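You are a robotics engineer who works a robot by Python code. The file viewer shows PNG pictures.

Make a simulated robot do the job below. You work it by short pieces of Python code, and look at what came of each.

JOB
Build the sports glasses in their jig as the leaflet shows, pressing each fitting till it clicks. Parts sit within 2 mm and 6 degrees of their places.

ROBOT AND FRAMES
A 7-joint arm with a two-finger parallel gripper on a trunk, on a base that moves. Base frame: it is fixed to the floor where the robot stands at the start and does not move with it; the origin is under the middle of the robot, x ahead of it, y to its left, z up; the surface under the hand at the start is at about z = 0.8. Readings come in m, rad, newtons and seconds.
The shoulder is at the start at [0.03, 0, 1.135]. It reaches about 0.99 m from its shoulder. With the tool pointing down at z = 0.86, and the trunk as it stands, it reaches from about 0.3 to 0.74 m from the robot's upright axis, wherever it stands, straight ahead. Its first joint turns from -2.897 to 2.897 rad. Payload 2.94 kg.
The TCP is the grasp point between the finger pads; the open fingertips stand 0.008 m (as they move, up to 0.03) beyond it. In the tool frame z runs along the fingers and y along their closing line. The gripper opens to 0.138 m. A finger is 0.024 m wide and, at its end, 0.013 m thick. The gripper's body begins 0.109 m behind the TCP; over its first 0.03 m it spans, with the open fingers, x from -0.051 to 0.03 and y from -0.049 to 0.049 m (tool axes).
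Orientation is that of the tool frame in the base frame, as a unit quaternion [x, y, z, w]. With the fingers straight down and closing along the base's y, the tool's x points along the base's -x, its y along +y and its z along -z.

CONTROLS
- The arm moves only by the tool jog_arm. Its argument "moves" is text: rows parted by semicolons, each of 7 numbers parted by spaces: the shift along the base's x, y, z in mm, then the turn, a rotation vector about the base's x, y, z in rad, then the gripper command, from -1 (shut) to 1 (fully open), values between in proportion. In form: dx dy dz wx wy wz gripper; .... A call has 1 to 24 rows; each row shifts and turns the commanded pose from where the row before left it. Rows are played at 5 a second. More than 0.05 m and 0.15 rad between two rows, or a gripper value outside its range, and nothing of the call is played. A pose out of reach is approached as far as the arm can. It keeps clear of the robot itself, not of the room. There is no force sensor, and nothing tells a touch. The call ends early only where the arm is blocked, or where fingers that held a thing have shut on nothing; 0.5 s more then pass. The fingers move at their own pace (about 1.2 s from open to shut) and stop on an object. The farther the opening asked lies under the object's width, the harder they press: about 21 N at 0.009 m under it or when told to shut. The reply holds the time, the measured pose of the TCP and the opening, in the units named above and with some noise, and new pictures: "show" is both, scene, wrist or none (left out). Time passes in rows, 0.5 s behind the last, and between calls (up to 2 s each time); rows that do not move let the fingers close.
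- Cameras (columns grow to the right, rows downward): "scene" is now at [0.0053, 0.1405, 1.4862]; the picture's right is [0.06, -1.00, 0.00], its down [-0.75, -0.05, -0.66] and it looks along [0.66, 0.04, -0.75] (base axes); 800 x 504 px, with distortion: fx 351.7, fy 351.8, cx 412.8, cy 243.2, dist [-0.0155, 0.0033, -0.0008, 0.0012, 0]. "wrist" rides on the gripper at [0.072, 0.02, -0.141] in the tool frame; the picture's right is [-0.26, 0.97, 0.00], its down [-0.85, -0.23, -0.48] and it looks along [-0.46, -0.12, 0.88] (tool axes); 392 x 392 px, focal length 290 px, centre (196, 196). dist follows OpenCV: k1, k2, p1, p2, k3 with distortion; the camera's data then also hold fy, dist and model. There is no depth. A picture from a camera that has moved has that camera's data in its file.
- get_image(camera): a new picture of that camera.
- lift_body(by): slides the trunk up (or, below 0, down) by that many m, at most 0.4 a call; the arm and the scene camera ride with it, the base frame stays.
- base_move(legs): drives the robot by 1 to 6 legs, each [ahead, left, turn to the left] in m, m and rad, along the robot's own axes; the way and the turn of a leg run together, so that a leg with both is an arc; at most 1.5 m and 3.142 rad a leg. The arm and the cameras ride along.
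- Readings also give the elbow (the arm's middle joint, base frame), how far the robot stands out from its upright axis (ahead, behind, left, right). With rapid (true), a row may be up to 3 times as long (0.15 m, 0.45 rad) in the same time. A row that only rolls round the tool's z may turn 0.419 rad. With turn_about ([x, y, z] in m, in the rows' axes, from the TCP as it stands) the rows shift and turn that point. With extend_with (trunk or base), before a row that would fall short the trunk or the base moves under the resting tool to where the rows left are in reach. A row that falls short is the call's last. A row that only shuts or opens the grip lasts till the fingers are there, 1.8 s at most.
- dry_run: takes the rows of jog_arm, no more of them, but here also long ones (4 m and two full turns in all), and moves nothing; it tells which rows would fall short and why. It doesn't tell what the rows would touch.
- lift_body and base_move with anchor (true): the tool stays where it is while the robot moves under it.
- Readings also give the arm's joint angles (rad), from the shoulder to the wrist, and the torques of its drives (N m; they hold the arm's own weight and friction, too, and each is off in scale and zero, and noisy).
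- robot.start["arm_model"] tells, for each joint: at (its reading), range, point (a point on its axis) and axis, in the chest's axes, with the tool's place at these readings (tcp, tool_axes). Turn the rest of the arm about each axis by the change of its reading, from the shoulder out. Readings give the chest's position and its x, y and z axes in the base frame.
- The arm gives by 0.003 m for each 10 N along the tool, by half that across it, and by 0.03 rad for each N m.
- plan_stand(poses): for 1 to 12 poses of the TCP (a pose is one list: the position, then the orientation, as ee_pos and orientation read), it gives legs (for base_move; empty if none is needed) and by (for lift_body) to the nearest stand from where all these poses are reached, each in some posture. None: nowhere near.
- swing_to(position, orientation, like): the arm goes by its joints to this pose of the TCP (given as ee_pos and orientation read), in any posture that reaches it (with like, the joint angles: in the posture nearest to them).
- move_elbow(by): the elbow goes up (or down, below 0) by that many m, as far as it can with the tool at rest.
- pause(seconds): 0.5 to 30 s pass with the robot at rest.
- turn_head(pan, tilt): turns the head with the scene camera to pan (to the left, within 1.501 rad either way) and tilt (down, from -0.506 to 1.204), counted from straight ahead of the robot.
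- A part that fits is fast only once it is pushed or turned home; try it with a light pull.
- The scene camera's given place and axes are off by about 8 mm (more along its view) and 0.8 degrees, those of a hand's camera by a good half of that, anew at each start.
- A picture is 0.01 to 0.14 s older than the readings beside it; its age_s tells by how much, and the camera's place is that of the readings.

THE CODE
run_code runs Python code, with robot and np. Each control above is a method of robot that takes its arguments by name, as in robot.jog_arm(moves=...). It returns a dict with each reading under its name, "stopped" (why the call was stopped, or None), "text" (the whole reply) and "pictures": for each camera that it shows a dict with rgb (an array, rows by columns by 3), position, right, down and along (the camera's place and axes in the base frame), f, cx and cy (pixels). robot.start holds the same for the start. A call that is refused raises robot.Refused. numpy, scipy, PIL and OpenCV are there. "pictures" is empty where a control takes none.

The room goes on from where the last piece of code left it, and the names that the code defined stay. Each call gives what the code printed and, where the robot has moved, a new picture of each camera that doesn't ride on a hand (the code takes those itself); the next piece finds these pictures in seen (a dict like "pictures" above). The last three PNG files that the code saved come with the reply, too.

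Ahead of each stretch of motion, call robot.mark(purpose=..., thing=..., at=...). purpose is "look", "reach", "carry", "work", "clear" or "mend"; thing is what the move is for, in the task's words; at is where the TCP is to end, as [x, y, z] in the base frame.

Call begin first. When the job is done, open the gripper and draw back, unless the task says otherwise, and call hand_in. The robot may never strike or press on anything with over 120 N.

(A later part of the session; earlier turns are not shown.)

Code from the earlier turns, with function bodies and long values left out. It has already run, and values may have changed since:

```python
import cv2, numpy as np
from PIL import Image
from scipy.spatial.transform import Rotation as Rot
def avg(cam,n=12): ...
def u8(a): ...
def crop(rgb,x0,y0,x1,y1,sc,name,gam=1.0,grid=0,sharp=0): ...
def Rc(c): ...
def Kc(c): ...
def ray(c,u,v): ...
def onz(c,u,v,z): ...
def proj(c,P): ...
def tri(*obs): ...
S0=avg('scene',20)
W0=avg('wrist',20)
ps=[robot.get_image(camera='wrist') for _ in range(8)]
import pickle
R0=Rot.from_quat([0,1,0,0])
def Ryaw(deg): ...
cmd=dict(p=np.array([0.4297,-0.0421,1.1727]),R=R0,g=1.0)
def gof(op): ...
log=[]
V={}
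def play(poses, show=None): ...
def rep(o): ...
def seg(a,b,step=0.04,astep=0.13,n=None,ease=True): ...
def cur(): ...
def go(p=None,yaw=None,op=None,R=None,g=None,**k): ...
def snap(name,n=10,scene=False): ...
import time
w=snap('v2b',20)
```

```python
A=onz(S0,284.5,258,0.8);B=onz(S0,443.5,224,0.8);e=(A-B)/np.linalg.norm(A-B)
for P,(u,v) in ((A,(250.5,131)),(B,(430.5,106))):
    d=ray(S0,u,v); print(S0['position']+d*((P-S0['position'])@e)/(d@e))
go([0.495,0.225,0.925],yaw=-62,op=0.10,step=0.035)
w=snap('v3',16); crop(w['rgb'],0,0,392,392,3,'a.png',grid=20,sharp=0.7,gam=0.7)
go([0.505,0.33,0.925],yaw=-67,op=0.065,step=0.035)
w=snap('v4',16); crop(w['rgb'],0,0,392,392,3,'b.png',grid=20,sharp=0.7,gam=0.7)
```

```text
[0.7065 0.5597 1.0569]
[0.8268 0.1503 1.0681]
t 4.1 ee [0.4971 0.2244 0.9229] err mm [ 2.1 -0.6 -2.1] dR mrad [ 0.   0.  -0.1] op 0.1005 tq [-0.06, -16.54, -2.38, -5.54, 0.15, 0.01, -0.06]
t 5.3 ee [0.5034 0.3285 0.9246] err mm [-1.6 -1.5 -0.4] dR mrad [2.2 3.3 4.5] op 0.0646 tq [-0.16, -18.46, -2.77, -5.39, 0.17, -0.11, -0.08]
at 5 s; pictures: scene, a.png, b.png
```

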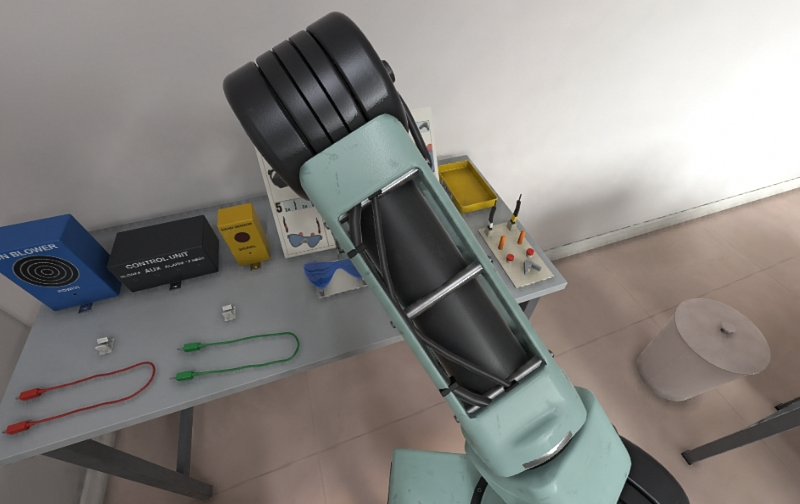

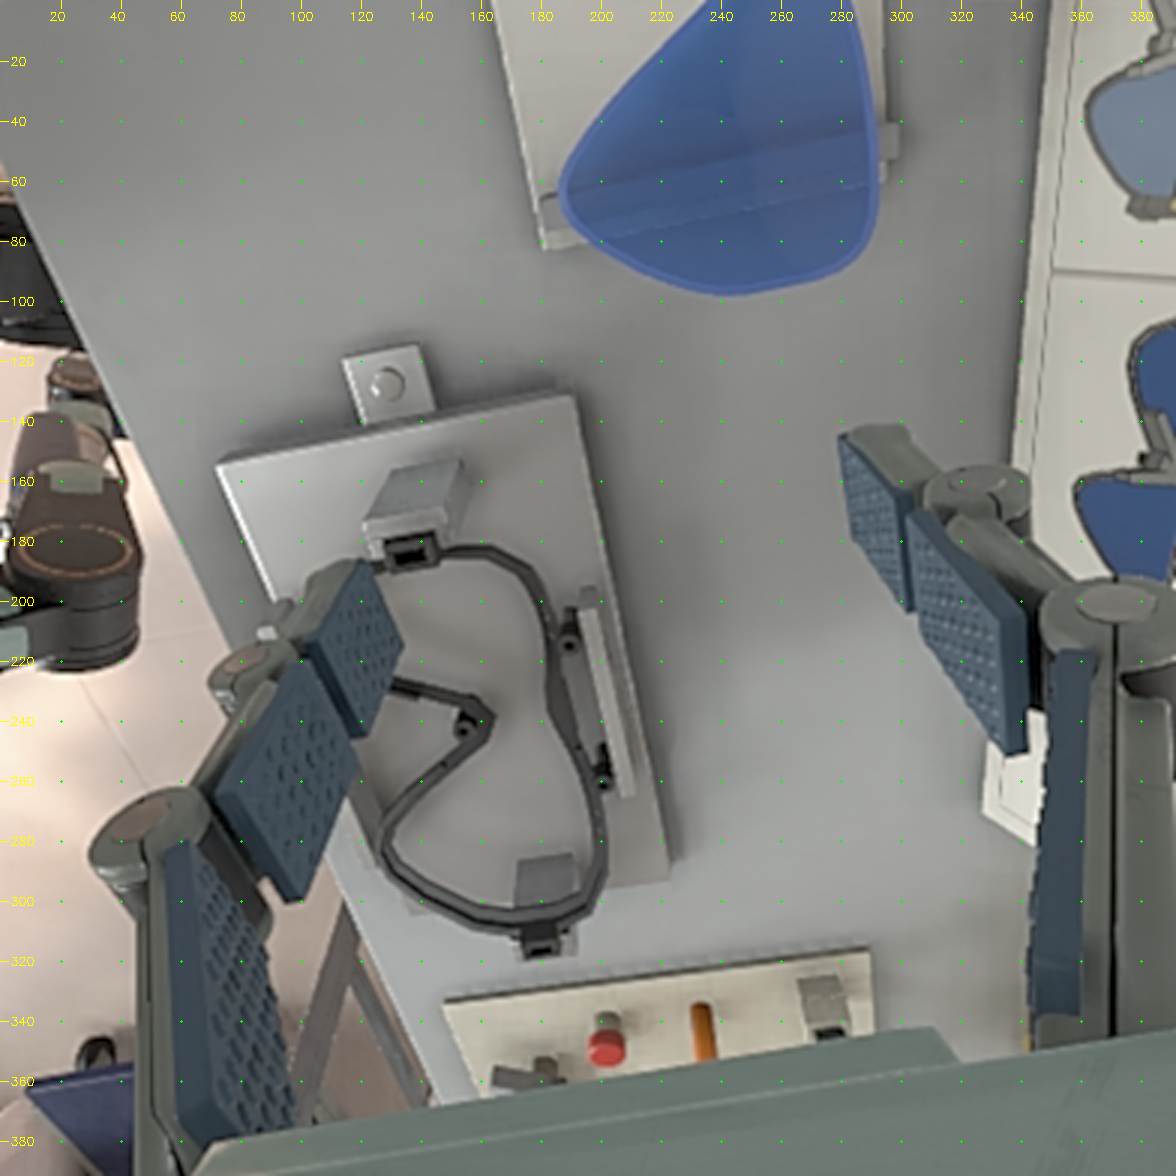

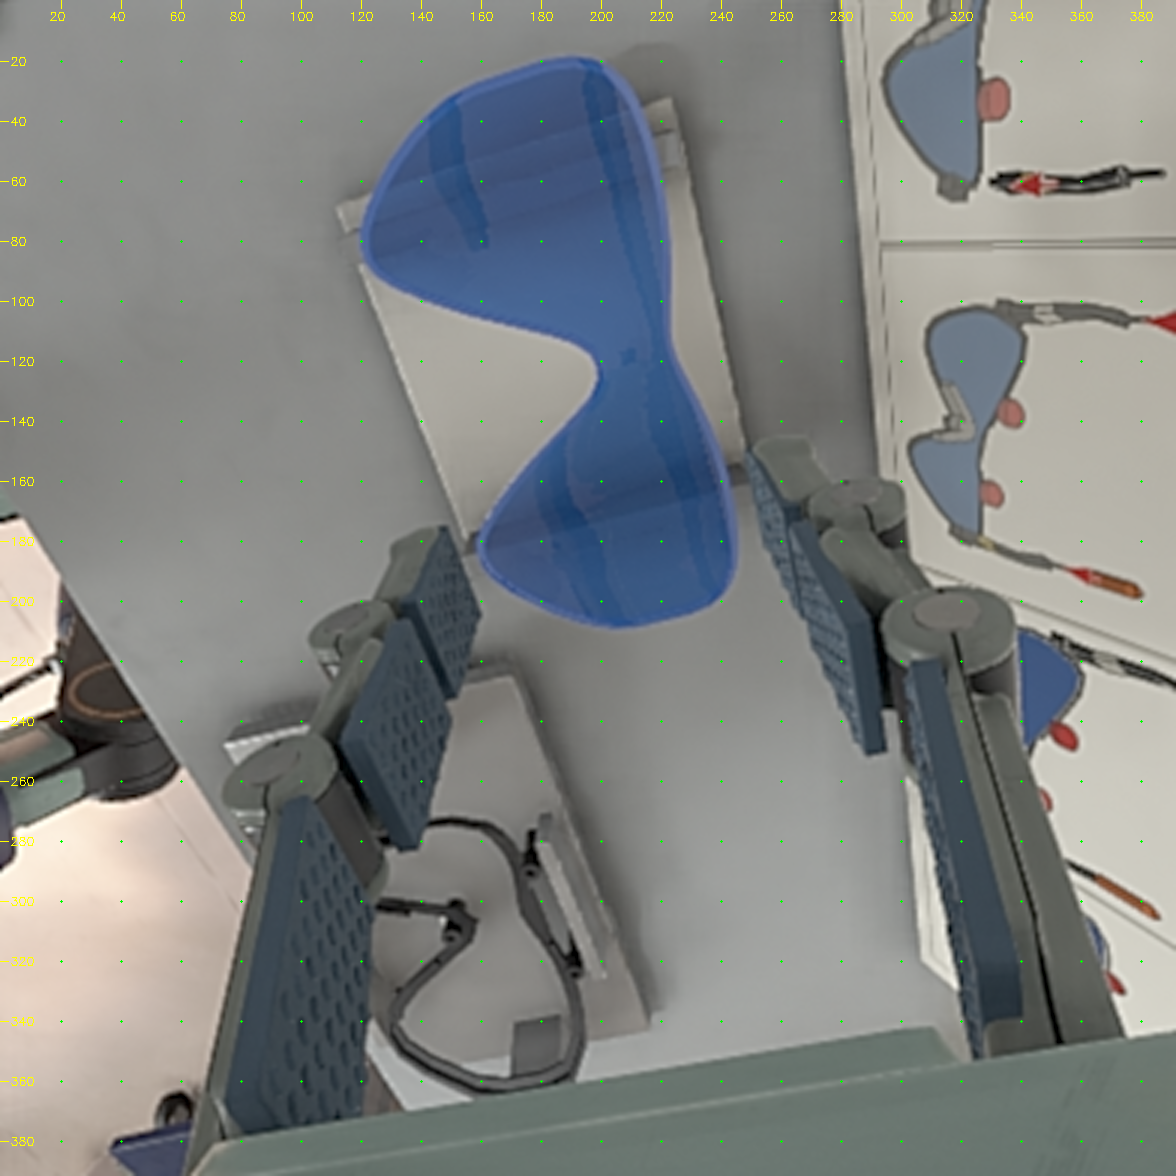

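```python
pickle.dump((S0,V),open('views.pkl','wb'))
crop(V['v1']['rgb'],155,0,355,190,7,'a.png',grid=10,sharp=0.7,gam=0.6)
crop(V['v3']['rgb'],60,105,240,330,6,'b.png',grid=10,sharp=0.7,gam=0.6)
crop(V['v4']['rgb'],65,160,305,375,6,'c.png',grid=10,sharp=0.7,gam=0.6)
```

```text
at 5 s; pictures: a.png, b.png, c.png
```

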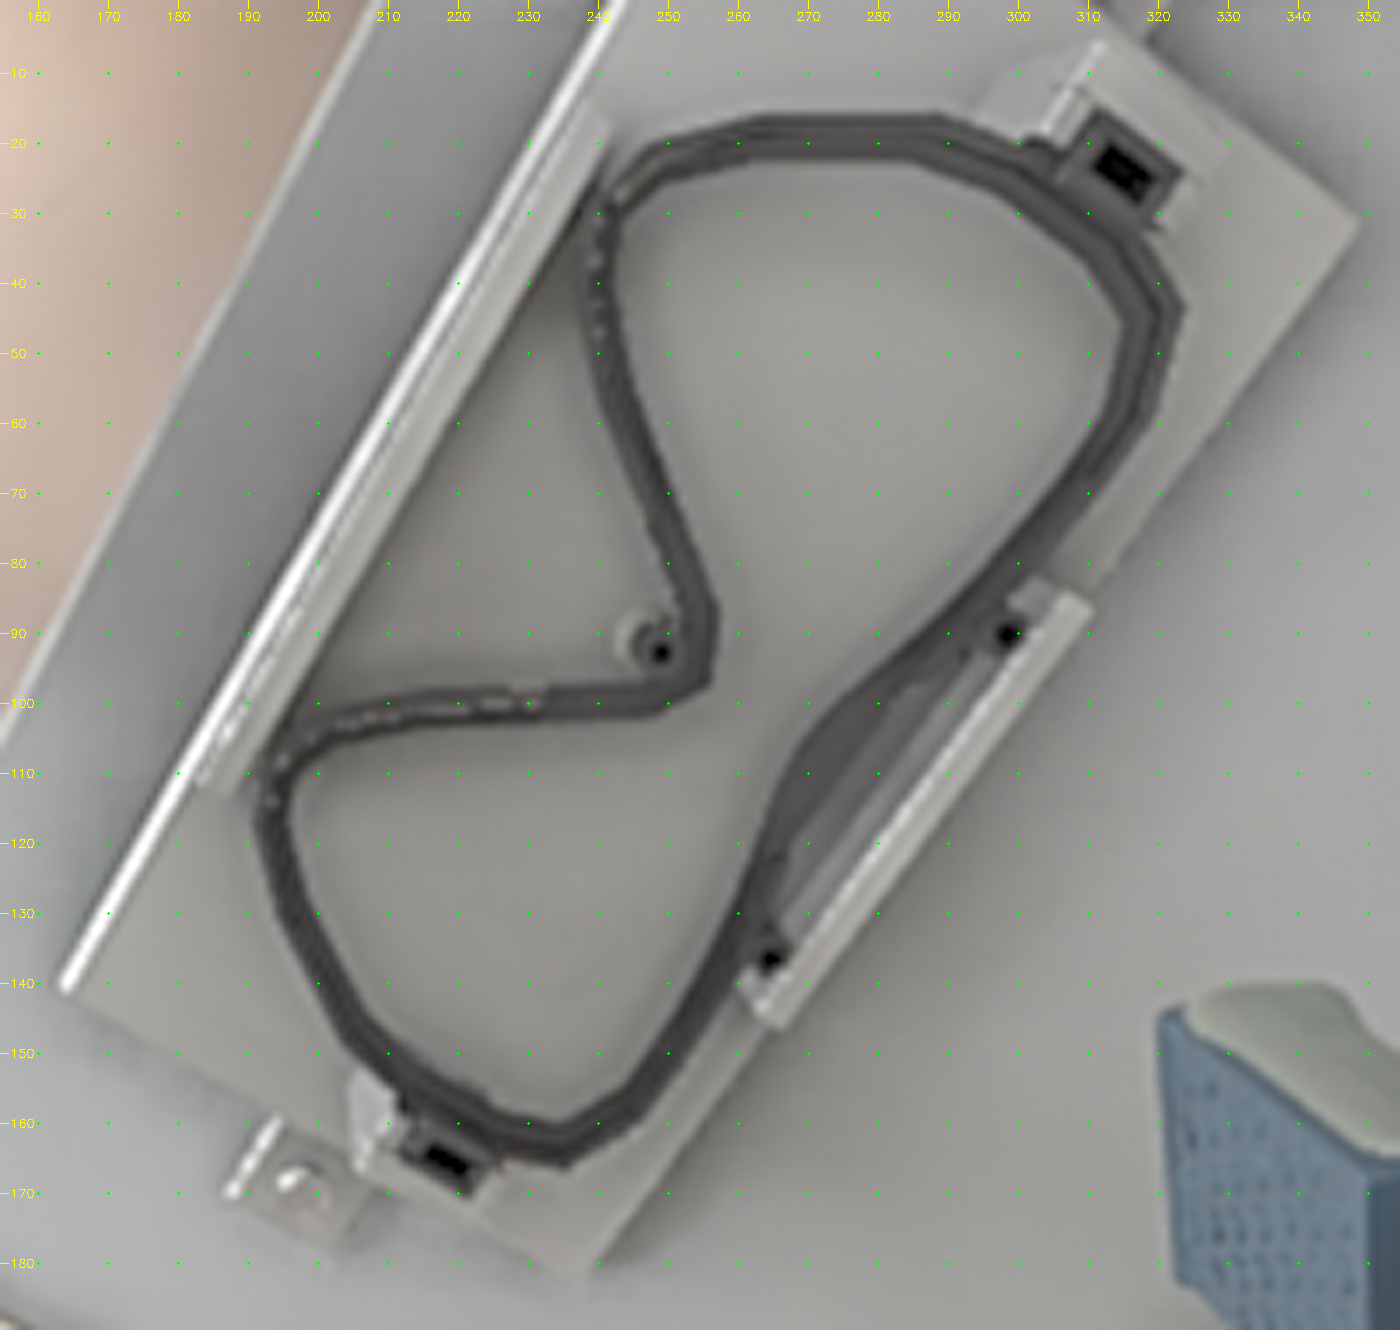

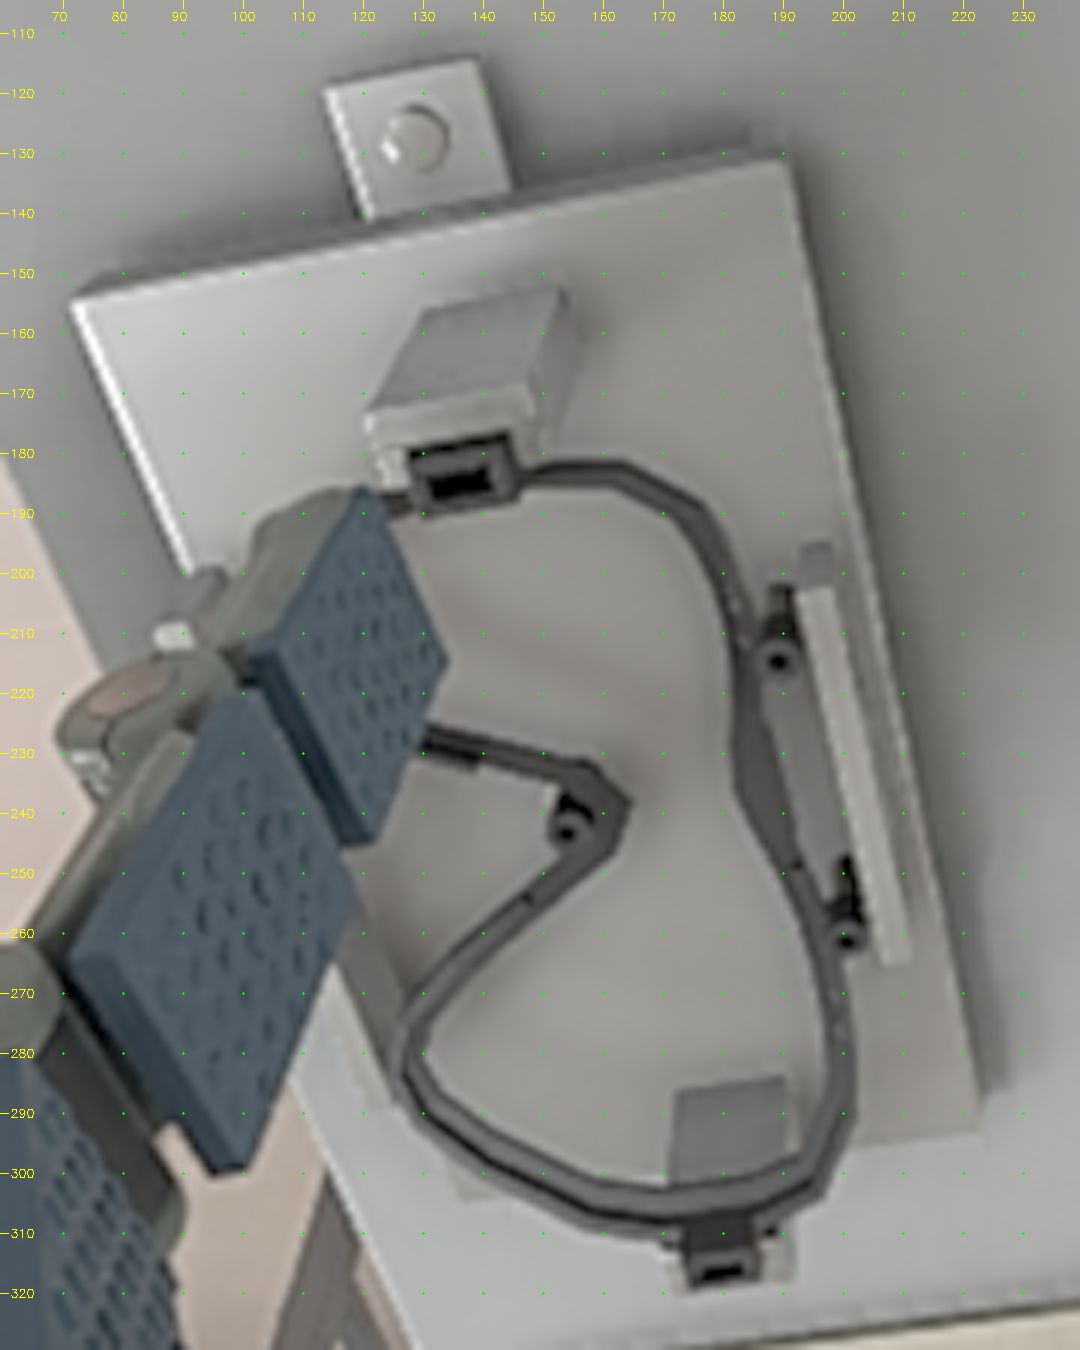

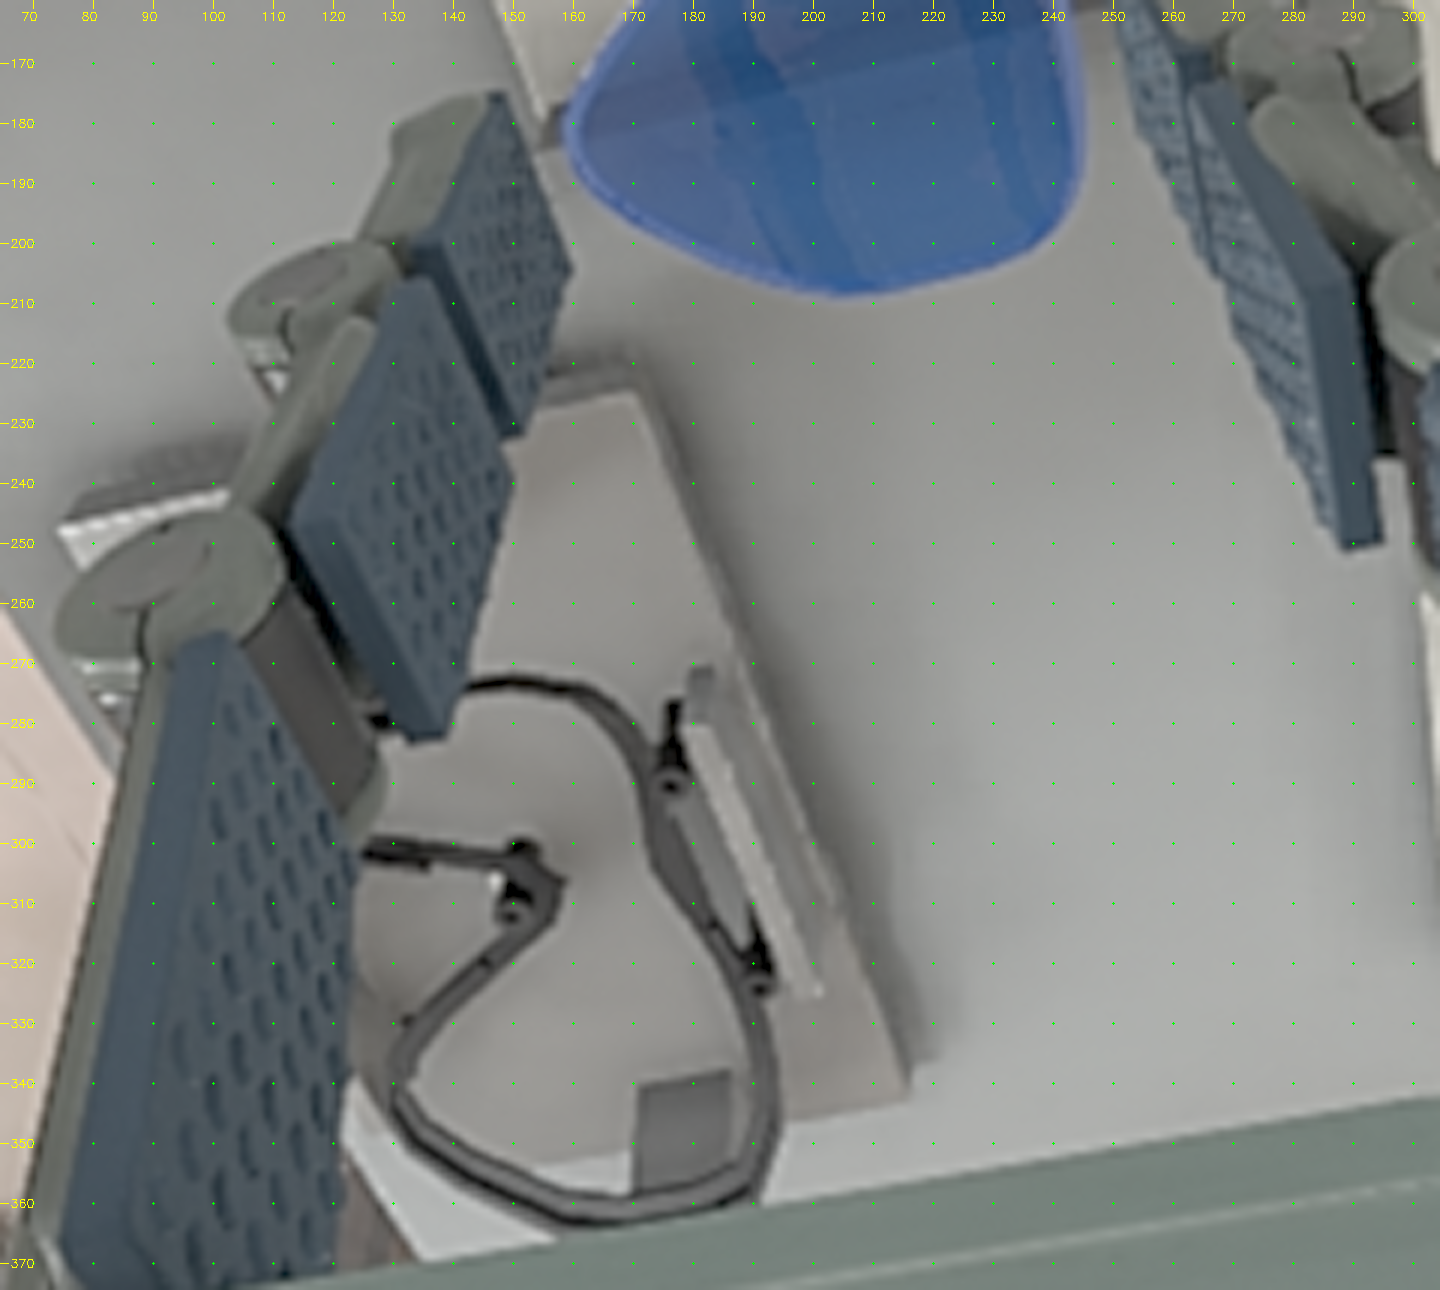

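```python
from scipy.optimize import least_squares
def blob(rgb,u,v,r=2.2,it=4):
    g=rgb.mean(2)
    for _ in range(it):
        x0,y0=int(round(u)),int(round(v)); R=int(r)+2
        ys,xs=np.mgrid[y0-R:y0+R+1,x0-R:x0+R+1]; a=g[ys,xs]
        m=np.clip(r+0.5-np.hypot(xs-u,ys-v),0,1)
        lo=a[m>0.5].min(); hi=np.percentile(a[m>0.5],80)
        wt=np.clip(hi-a,0,None)*m
        u,v=(wt*xs).sum()/wt.sum(),(wt*ys).sum()/wt.sum()
    return round(u,2),round(v,2)
def redc(rgb,u,v,R=10):
    x0,y0=int(round(u)),int(round(v)); ys,xs=np.mgrid[y0-R:y0+R+1,x0-R:x0+R+1]; a=rgb[ys,xs]
    s=(a[...,0]-a[...,1])/(a[...,0]+a[...,1]+1); wt=np.clip((s-0.1)/0.25,0,1)
    return round((wt*xs).sum()/wt.sum(),2),round((wt*ys).sum()/wt.sum(),2)
OBS={
'nose':dict(v0=(295,93.7),v1=(249,92.7),v2=(178.9,159),v3=(153.8,243.2),v4=(149.7,312.2)),
'pinL':dict(v0=(326.5,104.5),v1=(298.6,90.3),v2=(231,133.4),v3=(189.1,214.6),v4=(176.3,290.4)),
'pinR':dict(v0=(294.3,127.8),v1=(264.7,136.5),v2=(221.2,193.6),v3=(200.7,261.4),v4=(191,324.3)),
'hinL':dict(v0=(354.5,66),v1=(315,23.9),v2=(199.8,68.2),v3=(135.8,184.7)),
'hinR':dict(v0=(260,136),v1=(218.3,165.3),v2=(181.7,248.3),v3=(179.6,316.4)),
'pFL':dict(v0=(367,80),v1=(348.5,31.3),v2=(261.5,39),v3=(191,131.3),v4=(170.3,224.7),S0=(386.5,279)),
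'pNL':dict(v0=(336,16.5),v2=(120.8,23),v3=(71,154.7),v4=(74,247.5),S0=(401.3,318.7)),
'pFR':dict(v0=(260,155.3),v1=(237.5,182.5),v2=(224.3,242),v3=(223,293),v4=(216,342.5)),
'pNR':dict(v0=(222.8,106.3),v1=(163,141.3),v2=(124.5,234),v3=(136.5,304),S0=(488.5,292.3)),
'apex':dict(v1=(256,97),v2=(190.8,158),v3=(164.8,238.3),v4=(158.8,306.3)),
'tNL':dict(v0=(189.5,128),v1=(137.5,178.3),v2=(122.5,273),v3=(147,333),S0=(515.7,287.7)),
'tFL':dict(v0=(252,203.5),v1=(253.3,239.3),v2=(275.5,285),v3=(289,316.5),S0=(477.3,229)),
}
OBS['redA']={k:redc((V[k] if k!='S0' else S0)['rgb'],*uv) for k,uv in dict(v0=(206,169),v1=(175,221),v2=(179,300),v3=(202,349),S0=(510,257)).items()}
OBS['redB']={k:redc((V[k] if k!='S0' else S0)['rgb'],*uv) for k,uv in dict(v0=(183,186),v1=(157,248),v2=(176,329),S0=(530,251)).items()}
for n in ('nose','pinL','pinR'):
    print(n,{k:blob(V[k]['rgb'],*uv,r=1.8) for k,uv in OBS[n].items()})
def pj(c,Rm,pos,P):
    q=(np.atleast_2d(P)-pos)@Rm; x=q[:,0]/q[:,2]; y=q[:,1]/q[:,2]
    if 'dist' in c:
        k1,k2,p1,p2,_=c['dist']; r2=x*x+y*y; s=1+k1*r2+k2*r2*r2
        x,y=x*s+2*p1*x*y+p2*(r2+2*x*x),y*s+p1*(r2+2*y*y)+2*p2*x*y
    return np.stack([c['f']*x+c['cx'],c.get('fy',c['f'])*y+c['cy']],1)
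def BA(sp=0.0007,sr=0.0025,sf=0.3,spx=0.35,verbose=True):
    names=[n for n in OBS if len(OBS[n])>1]; views=sorted({k for n in names for k in OBS[n]})
    cam=lambda k: S0 if k=='S0' else V[k]
    P0=np.array([tri(*[(cam(k),*uv) for k,uv in OBS[n].items()])[0] for n in names])
    def cams(x):
        out={}
        for i,k in enumerate(views):
            c=cam(k); d=x[7+6*i:13+6*i]; Rm=Rot.from_matrix(Rc(c)).as_matrix(); pos=c['position']; c2=dict(c)
            if k!='S0':
                pos=pos+Rm@x[:3]; Rm=Rm@Rot.from_rotvec(x[3:6]).as_matrix(); c2['f']=c['f']+x[6]
            Rm=Rot.from_rotvec(d[3:]).as_matrix()@Rm; pos=pos+d[:3]
            c2.update(position=pos,right=Rm[:,0],down=Rm[:,1],along=Rm[:,2]); out[k]=c2
        return out
    nv=len(views)
    idx={k:[j for j,n in enumerate(names) if k in OBS[n]] for k in views}
    uvs={k:np.array([OBS[names[j]][k] for j in idx[k]]) for k in views}
    def res(x):
        C=cams(x); P=x[7+6*nv:].reshape(-1,3)+P0; r=[]
        for k in views: r.append(((pj(C[k],Rc(C[k]),C[k]['position'],P[idx[k]])-uvs[k])/spx).ravel())
        r+= [x[:3]/0.004,x[3:6]/0.006,x[6:7]/sf]
        for i,k in enumerate(views):
            d=x[7+6*i:13+6*i]
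            r+=[d[:3]/0.008,d[3:]/0.012] if k=='S0' else [d[:3]/sp,d[3:]/sr]
        return np.concatenate(r)
    x0=np.zeros(7+6*nv+3*len(names)); xs=np.ones_like(x0)*1e-3; xs[6]=1
    s=least_squares(res,x0,x_scale=xs,loss='soft_l1',f_scale=2)
    x=s.x; C=cams(x); P=dict(zip(names,x[7+6*nv:].reshape(-1,3)+P0))
    sd=np.sqrt(np.diag(np.linalg.inv(s.jac.T@s.jac)))
    print('cost',round(2*s.cost,1),'dof',len(s.fun)-len(x),'mount',x[:7],'sd',sd[:7])
    if verbose:
        for i,k in enumerate(views): print(k,np.round(x[7+6*i:13+6*i]*1000,1))
        for n in names: print(n,P[n],{k:tuple(np.round(proj(C[k],P[n])[0]-uv,1).tolist()) for k,uv in OBS[n].items() if np.abs(proj(C[k],P[n])[0]-uv).max()>0.55})
    return x[:7],C,P
M,C,P=BA(1e-5,1e-5)
M,C,P=BA()
```

```text
nose {'v0': (np.float64(296.35), np.float64(94.35)), 'v1': (np.float64(249.08), np.float64(92.82)), 'v2': (np.float64(179.03), np.float64(159.32)), 'v3': (np.float64(153.97), np.float64(243.55)), 'v4': (np.float64(149.71), np.float64(312.42))}
pinL {'v0': (np.float64(326.51), np.float64(104.32)), 'v1': (np.float64(298.3), np.float64(90.06)), 'v2': (np.float64(231.3), np.float64(133.58)), 'v3': (np.float64(189.28), np.float64(214.86)), 'v4': (np.float64(176.13), np.float64(290.55))}
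pinR {'v0': (np.float64(294.03), np.float64(127.35)), 'v1': (np.float64(264.56), np.float64(136.29)), 'v2': (np.float64(221.36), np.float64(193.77)), 'v3': (np.float64(200.61), np.float64(261.53)), 'v4': (np.float64(191.06), np.float64(324.43))}
cost 252.0 dof 92 mount [-0.0008 -0.0031 -0.0164 -0.0122 -0.0046  0.0126 -0.0693] sd [0.0014 0.003  0.0053 0.002  0.0015 0.0028 0.2967]
S0 [-4.3 -3.   4.   3.5 -4.6 -3.3]
v0 [-0.  0.  0.  0.  0.  0.]
v1 [ 0. -0.  0. -0. -0. -0.]
v2 [-0.  0. -0.  0.  0.  0.]
v3 [ 0. -0.  0. -0. -0. -0.]
v4 [-0.  0. -0.  0.  0. -0.]
nose [0.4721 0.113  0.8381] {'v0': (1.1, 0.3), 'v1': (-0.4, 0.7), 'v2': (-0.0, -0.6), 'v3': (-0.0, 0.9), 'v4': (-0.2, -0.8)}
pinL [0.5007 0.1579 0.8424] {'v1': (-0.7, 0.5), 'v2': (0.6, -0.5), 'v3': (0.0, 1.1)}
pinR [0.5243 0.1027 0.8427] {'v3': (-0.0, 1.1)}
hinL [0.4495 0.1924 0.8649] {'v1': (-0.6, 0.9), 'v2': (0.2, -1.6)}
hinR [0.5139 0.0417 0.8651] {'v0': (0.0, -0.6), 'v1': (-0.2, 0.7), 'v2': (0.3, -0.9)}
pFL [0.4861 0.2319 0.8202] {'v1': (-0.5, 1.7), 'v2': (0.8, -0.5), 'v3': (-0.9, 0.8)}
pNL [0.3815 0.187  0.8212] {'v2': (0.2, -0.9), 'v3': (0.1, 0.8)}
pFR [0.5669 0.0413 0.8222] {'v2': (-0.4, -1.0), 'v3': (0.3, 0.6)}
pNR [ 0.4627 -0.0047  0.8192] {'v2': (0.8, -1.6), 'v3': (-0.8, 0.5)}
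apex [0.4823 0.1176 0.8328] {'v1': (-0.1, 0.6), 'v2': (0.2, -0.8), 'v3': (-0.1, 0.8)}
tNL [ 0.4845 -0.0701  0.8116] {'v1': (-0.9, 0.6), 'v2': (0.5, -1.5)}
tFL [0.6687 0.0075 0.8136] {'v3': (0.3, 0.7)}
redA [ 0.5625 -0.062   0.8304] {'v2': (0.1, -0.7)}
redB [ 0.5837 -0.1126  0.8318] {}
cost 74.0 dof 92 mount [-0.0039 -0.004  -0.0038 -0.0052 -0.0022  0.0048 -0.0286] sd [0.0022 0.003  0.0038 0.0038 0.0036 0.0048 0.2985]
S0 [ 0.4 -9.  -5.   3.3  2.9  1.8]
v0 [-0.  -0.1  0.1 -0.3  0.7  0.2]
v1 [ 0.2 -0.3 -0.5 -1.   1.1 -0.9]
v2 [-0.3  0.5 -0.1  3.  -1.4 -1.1]
v3 [ 0.3 -0.   0.5 -2.4 -0.5  0.4]
v4 [-0.2 -0.  -0.  -1.2  0.4  0.5]
nose [0.4716 0.1089 0.8259] {'v0': (0.8, 0.5)}
pinL [0.4997 0.1541 0.8303] {}
pinR [0.5237 0.0991 0.8301] {}
hinL [0.4485 0.1878 0.854 ] {}
hinR [0.5138 0.0382 0.8532] {}
pFL [0.4844 0.228  0.8087] {'v1': (0.2, 0.7), 'v3': (-0.9, -0.1)}
pNL [0.3804 0.1826 0.8104] {}
pFR [0.5667 0.038  0.8093] {'v2': (-0.6, -0.3)}
pNR [ 0.4631 -0.0085  0.8073] {'v3': (-0.8, 0.2)}
apex [0.4818 0.1135 0.8203] {}
tNL [ 0.4852 -0.0736  0.7992] {'v1': (-0.6, 0.2)}
tFL [0.6684 0.0052 0.8005] {}
redA [ 0.5631 -0.0649  0.8175] {}
redB [ 0.5853 -0.1161  0.817 ] {}
at 5 s; pictures: none, as the robot has not moved
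```

```python
am=robot.start['arm_model']
def fk(o,q=None):
    q=np.array(o['joint angles']) if q is None else q
    p=np.array(am['tcp']); R=np.array(am['tool_axes']).T
    for j in range(6,-1,-1):
        ax=np.array(am['axis'][j]); ax=ax/np.linalg.norm(ax); Rj=Rot.from_rotvec(ax*(q[j]-am['at'][j])).as_matrix(); c=np.array(am['point'][j])
        p=c+Rj@(p-c); R=Rj@R
    Ch=np.array(o['chest axes']).T
    return np.array(o['chest position'])+Ch@p,Rot.from_matrix(Ch@R)
Rtc=np.mean([Rot.from_quat(w['q']).as_matrix().T@Rc(w) for w in V.values()],0); print(Rtc.T)
for k,(c,o) in zip(['v0','v1','v2','v3','v4'],[(V['v0']['cmd'],robot.start)]+log):
    p,R=fk(o); w=V[k]; Rt=Rot.from_matrix(Rc(w)@Rtc.T); pt=w['position']-Rt.apply([0.072,0.02,-0.141])
    f=lambda p,R: str(np.round((p-c['p'])*1000,1))+str(np.round((R*c['R'].inv()).as_rotvec()*1000,1))
    print(k,'fk',f(p,R),'ee',f(np.array(o['ee_pos']),Rot.from_quat(o['orientation'])),'cam',f(pt,Rt),w['age_s'],o['chest position'],o['robot x, y, heading'])
a=np.vstack([crop(V[k]['rgb'],40,130,380,280,4,None,grid=10,sharp=0.7,gam=0.7) for k in ('v2','v3')]); Image.fromarray(a).save('a.png')
crop(V['v4']['rgb'],100,10,300,260,6,'b.png',grid=10,sharp=0.7,gam=0.7)
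```

```text
[[-0.2617  0.9652 -0.0001]
 [-0.8486 -0.2301 -0.4764]
 [-0.4599 -0.1246  0.8792]]
v0 fk [ 0.1 -0.3  0.1][-0.6 -0.7  0.7] ee [-0.3  0.3 -1.2][0. 0. 0.] cam [-0.6  0.2 -0.7][ 0.8  1.8 -2.8] 0.034 [0.0001, -0.0004, 1.1349] [0.0004, 0.0017, -0.0]
v1 fk [ 0.5 -1.7  1. ][ 0.6  0.6 -3.8] ee [-0.5 -1.4 -0.3][ 0.3  2.  -2.6] cam [-1.5 -0.7  1.7][ 4.2  0.6 -2.1] 0.027 [-0.0001, -0.0006, 1.1349] [0.0004, 0.0017, -0.0]
v2 fk [-1.8  0.1 -0.9][-5.3 -0.1 -0.3] ee [-1.6  1.2 -0.3][-2.6 -1.1 -3.1] cam [-2.7 -0.1  0.5][-4.3 -1.5 -1.6] 0.048 [0.0, -0.0006, 1.1353] [0.0004, 0.0017, -0.0]
v3 fk [ 1.6 -0.8 -0.3][-0.3  1.3 -2.1] ee [ 2.1 -0.6 -2.1][ 0.   0.  -0.1] cam [-0.7  0.6 -1.5][-0.4  3.6 -0.4] 0.043 [0.0001, -0.0005, 1.1353] [0.0004, 0.0017, -0.0]
v4 fk [-1.6 -1.3 -0.6][0.9 3.5 3.9] ee [-1.6 -1.5 -0.4][2.2 3.3 4.5] cam [-2.1 -1.5  0.3][2.1 3.  4.1] 0.038 [0.0001, -0.0005, 1.1353] [0.0004, 0.0017, -0.0]
at 5 s; pictures: a.png, b.png
```

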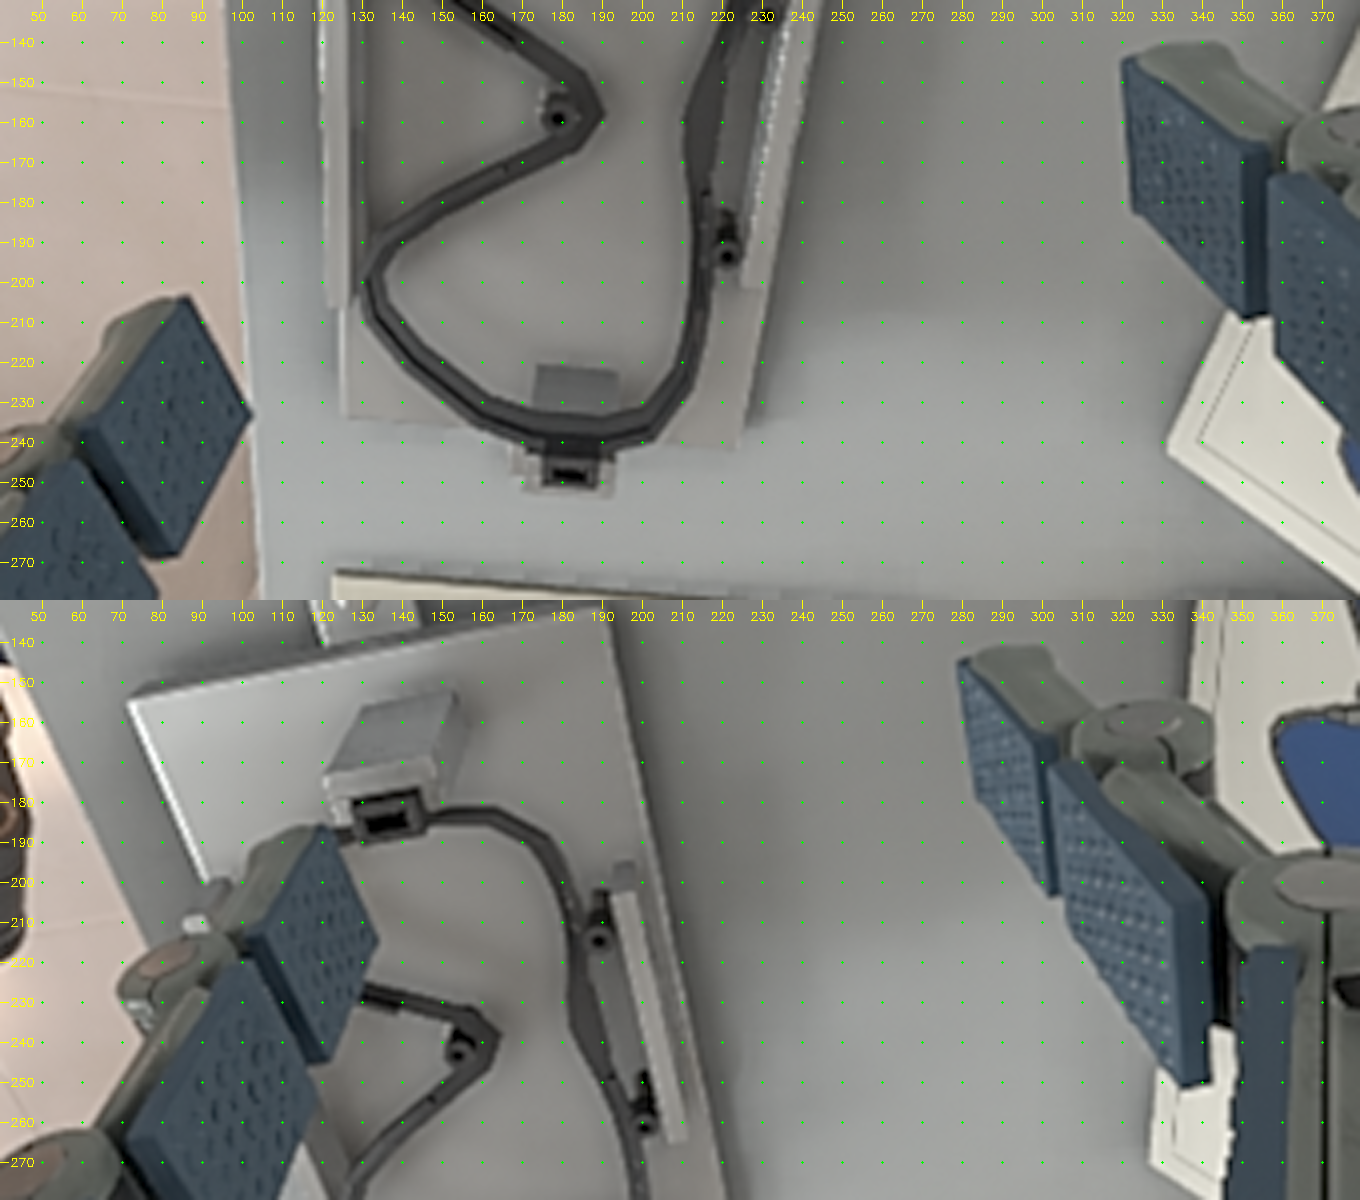

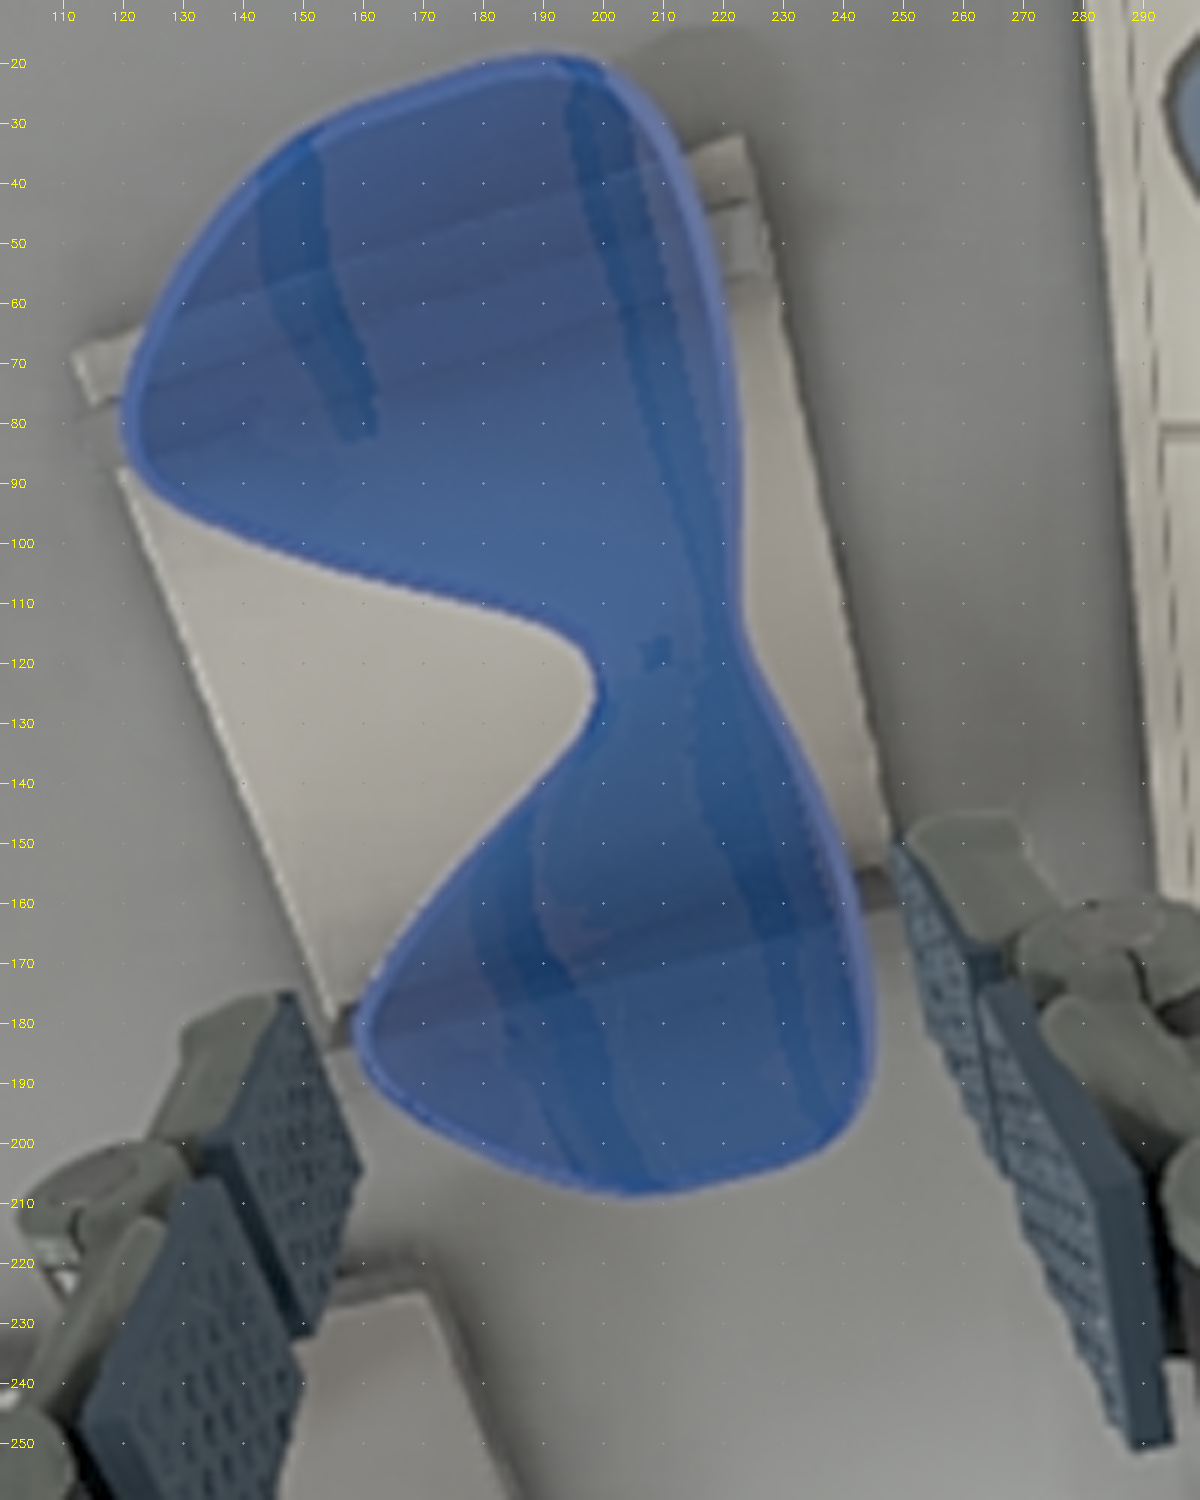

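```python
for k,(c,o) in zip(['v0','v1','v2','v3','v4'],[(V['v0']['cmd'],robot.start)]+log): V[k]['o']={a:b for a,b in o.items() if a!='pictures'}
Rtc=Rot.from_matrix(Rtc).as_matrix(); ttc=np.array([0.072,0.02,-0.1414])
def snap(name,n=12,scene=False):
    w=avg('wrist',n); o=log[-1][1]
    w['ee']=np.array(o['ee_pos']); w['q']=np.array(o['orientation']); w['op']=o['opening']; w['cmd']=dict(cmd); w['o']={a:b for a,b in o.items() if a!='pictures'}
    V[name]=w
    if scene: w['scene']=avg('scene',n)
    return w
def toolprior(w,wf=0.6):
    p,R=fk(w['o']); Rt=Rot.from_matrix(Rc(w)@Rtc.T); pt=w['position']-Rt.apply(ttc)
    ws=np.array([wf,(1-wf)/2,(1-wf)/2])
    return ws@np.array([p,w['ee'],pt]),Rot.concatenate([R,Rot.from_quat(w['q']),Rt]).mean(ws+1e-9)
# finger obs: opening -> list of (sx,sy,isbase,u,v)
FO={0.1381:[(1,-1,0,86.5,203.3),(-1,-1,0,102.7,233),(1,1,0,319.7,144.2),(-1,1,0,322.3,182.5),(1,-1,1,62,236.5),(-1,-1,1,83.5,268),(1,1,1,350,166),(-1,1,1,350.5,209.5)],
0.1005:[(1,-1,0,121.5,185.7),(-1,-1,0,134.2,214.7),(1,1,0,278.7,144.5),(-1,1,0,283.3,179),(1,-1,1,105,213),(-1,-1,1,121.3,244.7),(1,1,1,298.5,164),(-1,1,1,301,203.5)],
0.0646:[(1,-1,0,148.3,174.7),(-1,-1,0,160,204.5),(1,1,0,248,149.7),(-1,1,0,254,181),(1,-1,1,137,200),(-1,-1,1,151.7,232),(1,1,1,261,168.5)]}
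WC=dict(f=290.5,cx=195.5,cy=195.5)
def mkcam(p,R,M):
    Rm=R.as_matrix()@Rtc@Rot.from_rotvec(M[3:6]).as_matrix()
    return dict(f=290.5+M[6],cx=195.5,cy=195.5,position=p+R.apply(ttc+M[:3]),right=Rm[:,0],down=Rm[:,1],along=Rm[:,2],tp=p,tR=R)
def BA(sp=0.0004,sr=0.0012,sf=0.3,spx=0.35,wf=0.6,verbose=True,ret=False):
    names=[n for n in OBS if len(OBS[n])>1]; views=sorted({k for n in names for k in OBS[n]})
    cam=lambda k: S0 if k=='S0' else V[k]
    P0=np.array([tri(*[(cam(k),*uv) for k,uv in OBS[n].items()])[0] for n in names])
    TP={k:toolprior(V[k],wf) for k in views if k!='S0'}
    nf=4+len(FO); o=7+nf
    def cams(x):
        out={}
        for i,k in enumerate(views):
            d=x[o+6*i:o+6+6*i]
            if k=='S0':
                Rm=Rot.from_rotvec(d[3:]).as_matrix()@Rot.from_matrix(Rc(S0)).as_matrix(); c2=dict(S0); c2.update(position=S0['position']+d[:3],right=Rm[:,0],down=Rm[:,1],along=Rm[:,2])
            else:
                c2=mkcam(TP[k][0]+d[:3],Rot.from_rotvec(d[3:])*TP[k][1],x[:7]); c2['rgb']=V[k]['rgb']
            out[k]=c2
        return out
    nv=len(views)
    idx={k:[j for j,n in enumerate(names) if k in OBS[n]] for k in views}
    uvs={k:np.array([OBS[names[j]][k] for j in idx[k]]) for k in views}
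    def fres(x):
        c=mkcam(np.zeros(3),Rot.identity(),x[:7]); r=[]
        w,L,dy,dyb=0.011+x[7],0.025+x[8],x[9],x[10]
        for i,(op,ob) in enumerate(FO.items()):
            ob=np.array(ob); Q=np.stack([ob[:,0]*w,ob[:,1]*(op/2+dy+dyb*ob[:,2]),0.008+x[11+i]-L*ob[:,2]],1)
            r.append((pj(c,Rc(c),c['position'],Q)-ob[:,3:]).ravel())
        return np.concatenate(r)
    I={n:j for j,n in enumerate(names)}
    def res(x):
        C=cams(x); P=x[o+6*nv:].reshape(-1,3)+P0; r=[]
        for k in views: r.append(((pj(C[k],Rc(C[k]),C[k]['position'],P[idx[k]])-uvs[k])/spx).ravel())
        r+= [x[:3]/0.004,x[3:6]/0.006,x[6:7]/sf,fres(x)/0.5,x[7:11]/[0.003,0.01,0.0007,0.001],x[11:12]/0.0015]
        r.append(np.array([(P[I[a],2]-P[I[b],2])/s for a,b,s in LEVEL]))
        for i,k in enumerate(views):
            d=x[o+6*i:o+6+6*i]
            r+=[d[:3]/0.008,d[3:]/0.012] if k=='S0' else [d[:3]/sp,d[3:]/sr]
        return np.concatenate(r)
    x0=np.zeros(o+6*nv+3*len(names)); xs=np.ones_like(x0)*1e-3; xs[6]=1
    s=least_squares(res,x0,x_scale=xs); s=least_squares(res,s.x,x_scale=xs,loss='soft_l1',f_scale=2,max_nfev=8)
    x=s.x; C=cams(x); P=dict(zip(names,x[o+6*nv:].reshape(-1,3)+P0))
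    sd=np.sqrt(np.diag(np.linalg.inv(s.jac.T@s.jac)))
    print('cost',round(2*s.cost,1),'dof',len(s.fun)-len(x),'mount',x[:7],'sd',sd[:7],'\n finger w,L,dy,dyb',x[7:11]+[0.011,0.025,0,0],'ztip',x[11:o]+0.008,'rms',fres(x).std())
    if verbose:
        for i,k in enumerate(views): print(k,np.round(x[o+6*i:o+6+6*i]*1000,1))
        for n in names: print(n,P[n],{k:tuple(np.round(proj(C[k],P[n])[0]-uv,1).tolist()) for k,uv in OBS[n].items() if np.abs(proj(C[k],P[n])[0]-uv).max()>0.55})
    return x[:7],C,P
LEVEL=[('pinL','pinR',0.0002),('hinL','hinR',0.0004),('pFL','pFR',0.0005),('pNL','pNR',0.0005),('pFL','pNL',0.0005),('tNL','tFL',0.0005),('redA','redB',0.0003)]
for wf in (0,1): BA(wf=wf,verbose=False)
M,C,P=BA()
```

```text
cost 134.2 dof 143 mount [ 0.0081 -0.0018 -0.0027 -0.0071 -0.0033  0.0062 -0.0755] sd [0.0005 0.0003 0.0015 0.0017 0.0019 0.0011 0.2974] 
 finger w,L,dy,dyb [0.0117 0.0317 0.0005 0.0018] ztip [0.0082 0.0226 0.0283] rms 0.5004189372306929
cost 147.5 dof 143 mount [ 0.008  -0.0017 -0.0032 -0.0047 -0.0041  0.0053 -0.074 ] sd [0.0005 0.0003 0.0015 0.0017 0.0019 0.0011 0.2975] 
 finger w,L,dy,dyb [0.0117 0.0319 0.0006 0.0018] ztip [0.0083 0.0229 0.0286] rms 0.5004667674881184
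cost 137.2 dof 143 mount [ 0.008  -0.0017 -0.003  -0.0057 -0.0038  0.0057 -0.0755] sd [0.0005 0.0003 0.0015 0.0017 0.0019 0.0011 0.2974] 
 finger w,L,dy,dyb [0.0117 0.0318 0.0006 0.0018] ztip [0.0083 0.0228 0.0285] rms 0.4996184352984151
S0 [-1.6 -6.9 -3.3  0.3  1.1  2.5]
v0 [-0.1 -0.2 -0.1 -0.5  0.6 -0.5]
v1 [-0.   0.1 -0.1  0.1  0.4  0.2]
v2 [ 0.3 -0.   0.1  0.4 -0.9 -0.6]
v3 [-0.5  0.3  0.  -0.7  0.7  0.3]
v4 [ 0.2 -0.1  0.1 -0.4 -0.5  0.5]
nose [0.4723 0.1093 0.8267] {'v0': (0.8, 0.6)}
pinL [0.5006 0.1546 0.8309] {}
pinR [0.5247 0.0994 0.8309] {}
hinL [0.4492 0.1885 0.8545] {}
hinR [0.5146 0.0384 0.8544] {}
pFL [0.4851 0.2287 0.8094] {'v3': (-1.4, 0.0)}
pNL [0.3805 0.183  0.8097] {}
pFR [0.5679 0.0379 0.8098] {'v2': (-0.6, -0.3)}
pNR [ 0.4636 -0.0082  0.8092] {'v3': (-1.0, 0.7)}
apex [0.4826 0.1138 0.821 ] {}
tNL [ 0.4859 -0.0736  0.8008] {'v1': (-0.6, 0.3)}
tFL [0.6701 0.0048 0.8011] {'v0': (-0.7, -0.3)}
redA [ 0.5641 -0.0652  0.8187] {}
redB [ 0.5864 -0.1163  0.8187] {}
at 5 s; pictures: none, as the robot has not moved
```

```python
from scipy.interpolate import CubicSpline
from scipy import ndimage as ndi
def jigframe(P):
    d=P['hinL']-P['hinR']+0.4*(P['pinL']-P['pinR']); th=np.arctan2(-d[0],d[1]); u=np.array([np.cos(th),np.sin(th),0]); l=np.array([-u[1],u[0],0])
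    o=P['nose'].copy(); o+=l*(np.mean([P[k] for k in ('nose','pinL','pinR','hinL','hinR')],0)-o)@l if False else l*((np.mean([P[k] for k in ('nose','pinL','pinR','hinL','hinR')],0)-o)@l); o[2]=0
    return o,np.stack([u,l,[0,0,1]],1),np.degrees(th)
Jo,JR,Jth=jigframe(P); print(Jo,Jth)
toJ=lambda X:(np.array(X)-Jo)@JR
frJ=lambda X:Jo+np.array(X)@JR.T
for k in P: print(k,np.round(toJ(P[k])*1000,1))
def sdf(rgb,seed,sc=6):
    a=cv2.resize(rgb.astype(np.float32),None,fx=sc,fy=sc,interpolation=cv2.INTER_CUBIC)
    m=(a[...,2]-a[...,0])>28; lab,_=ndi.label(m); m=ndi.binary_fill_holes(lab==lab[int(seed[1]*sc),int(seed[0]*sc)])
    d=(ndi.distance_transform_edt(~m)-ndi.distance_transform_edt(m))/sc
    d=ndi.gaussian_filter(d,2)
    return (lambda uv: ndi.map_coordinates(d,[(uv[:,1]+.5)*sc-.5,(uv[:,0]+.5)*sc-.5],order=1,mode='nearest')),m
D={'v4':sdf(V['v4']['rgb'],(180,70)),'v3':sdf(V['v3']['rgb'],(250,50)),'S0':sdf(S0['rgb'],(320,275))}
cn=max(cv2.findContours(D['v4'][1].astype(np.uint8),cv2.RETR_EXTERNAL,cv2.CHAIN_APPROX_NONE)[0],key=len)[:,0]
cn=(cn+.5)/6-.5
def lensback(c,uvs,o,th,Rr):
    Rz=Rot.from_euler('z',th).as_matrix(); out=[]
    for u,v in uvs:
        z=o[2]
        for _ in range(15):
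            q=(onz(c,u,v,z)-o)@Rz; z=0.5*z+0.5*(o[2]+q[1]**2/(2*Rr))
        out.append(q)
    return np.array(out)
q=lensback(C['v4'],cn[::10],np.array([0.515,0.349,0.822]),np.radians(23.5),0.11)
import matplotlib; matplotlib.use('Agg')
```

```text
[0.4723 0.1093 0.    ] 23.573625246252863
nose [ -0.   -0.  826.7]
pinL [ 44.   30.2 830.9]
pinR [ 44.  -30.1 830.9]
hinL [ 10.5  81.8 854.5]
hinR [ 10.5 -81.9 854.4]
pFL [ 59.5 104.3 809.4]
pNL [-54.7 104.3 809.7]
pFR [  59.1 -103.8  809.8]
pNR [ -55.  -104.3  809.2]
apex [ 11.2   0.  821. ]
tNL [ -60.7 -173.1  800.8]
tFL [ 139.6 -174.9  801.1]
redA [  14.4 -196.6  818.7]
redB [  14.3 -252.4  818.7]
Traceback (most recent call last):
  File "code11", line 30, in <module>
    import matplotlib; matplotlib.use('Agg')
    ^^^^^^^^^^^^^^^^^
ModuleNotFoundError: No module named 'matplotlib'
at 5 s; pictures: none, as the robot has not moved
```

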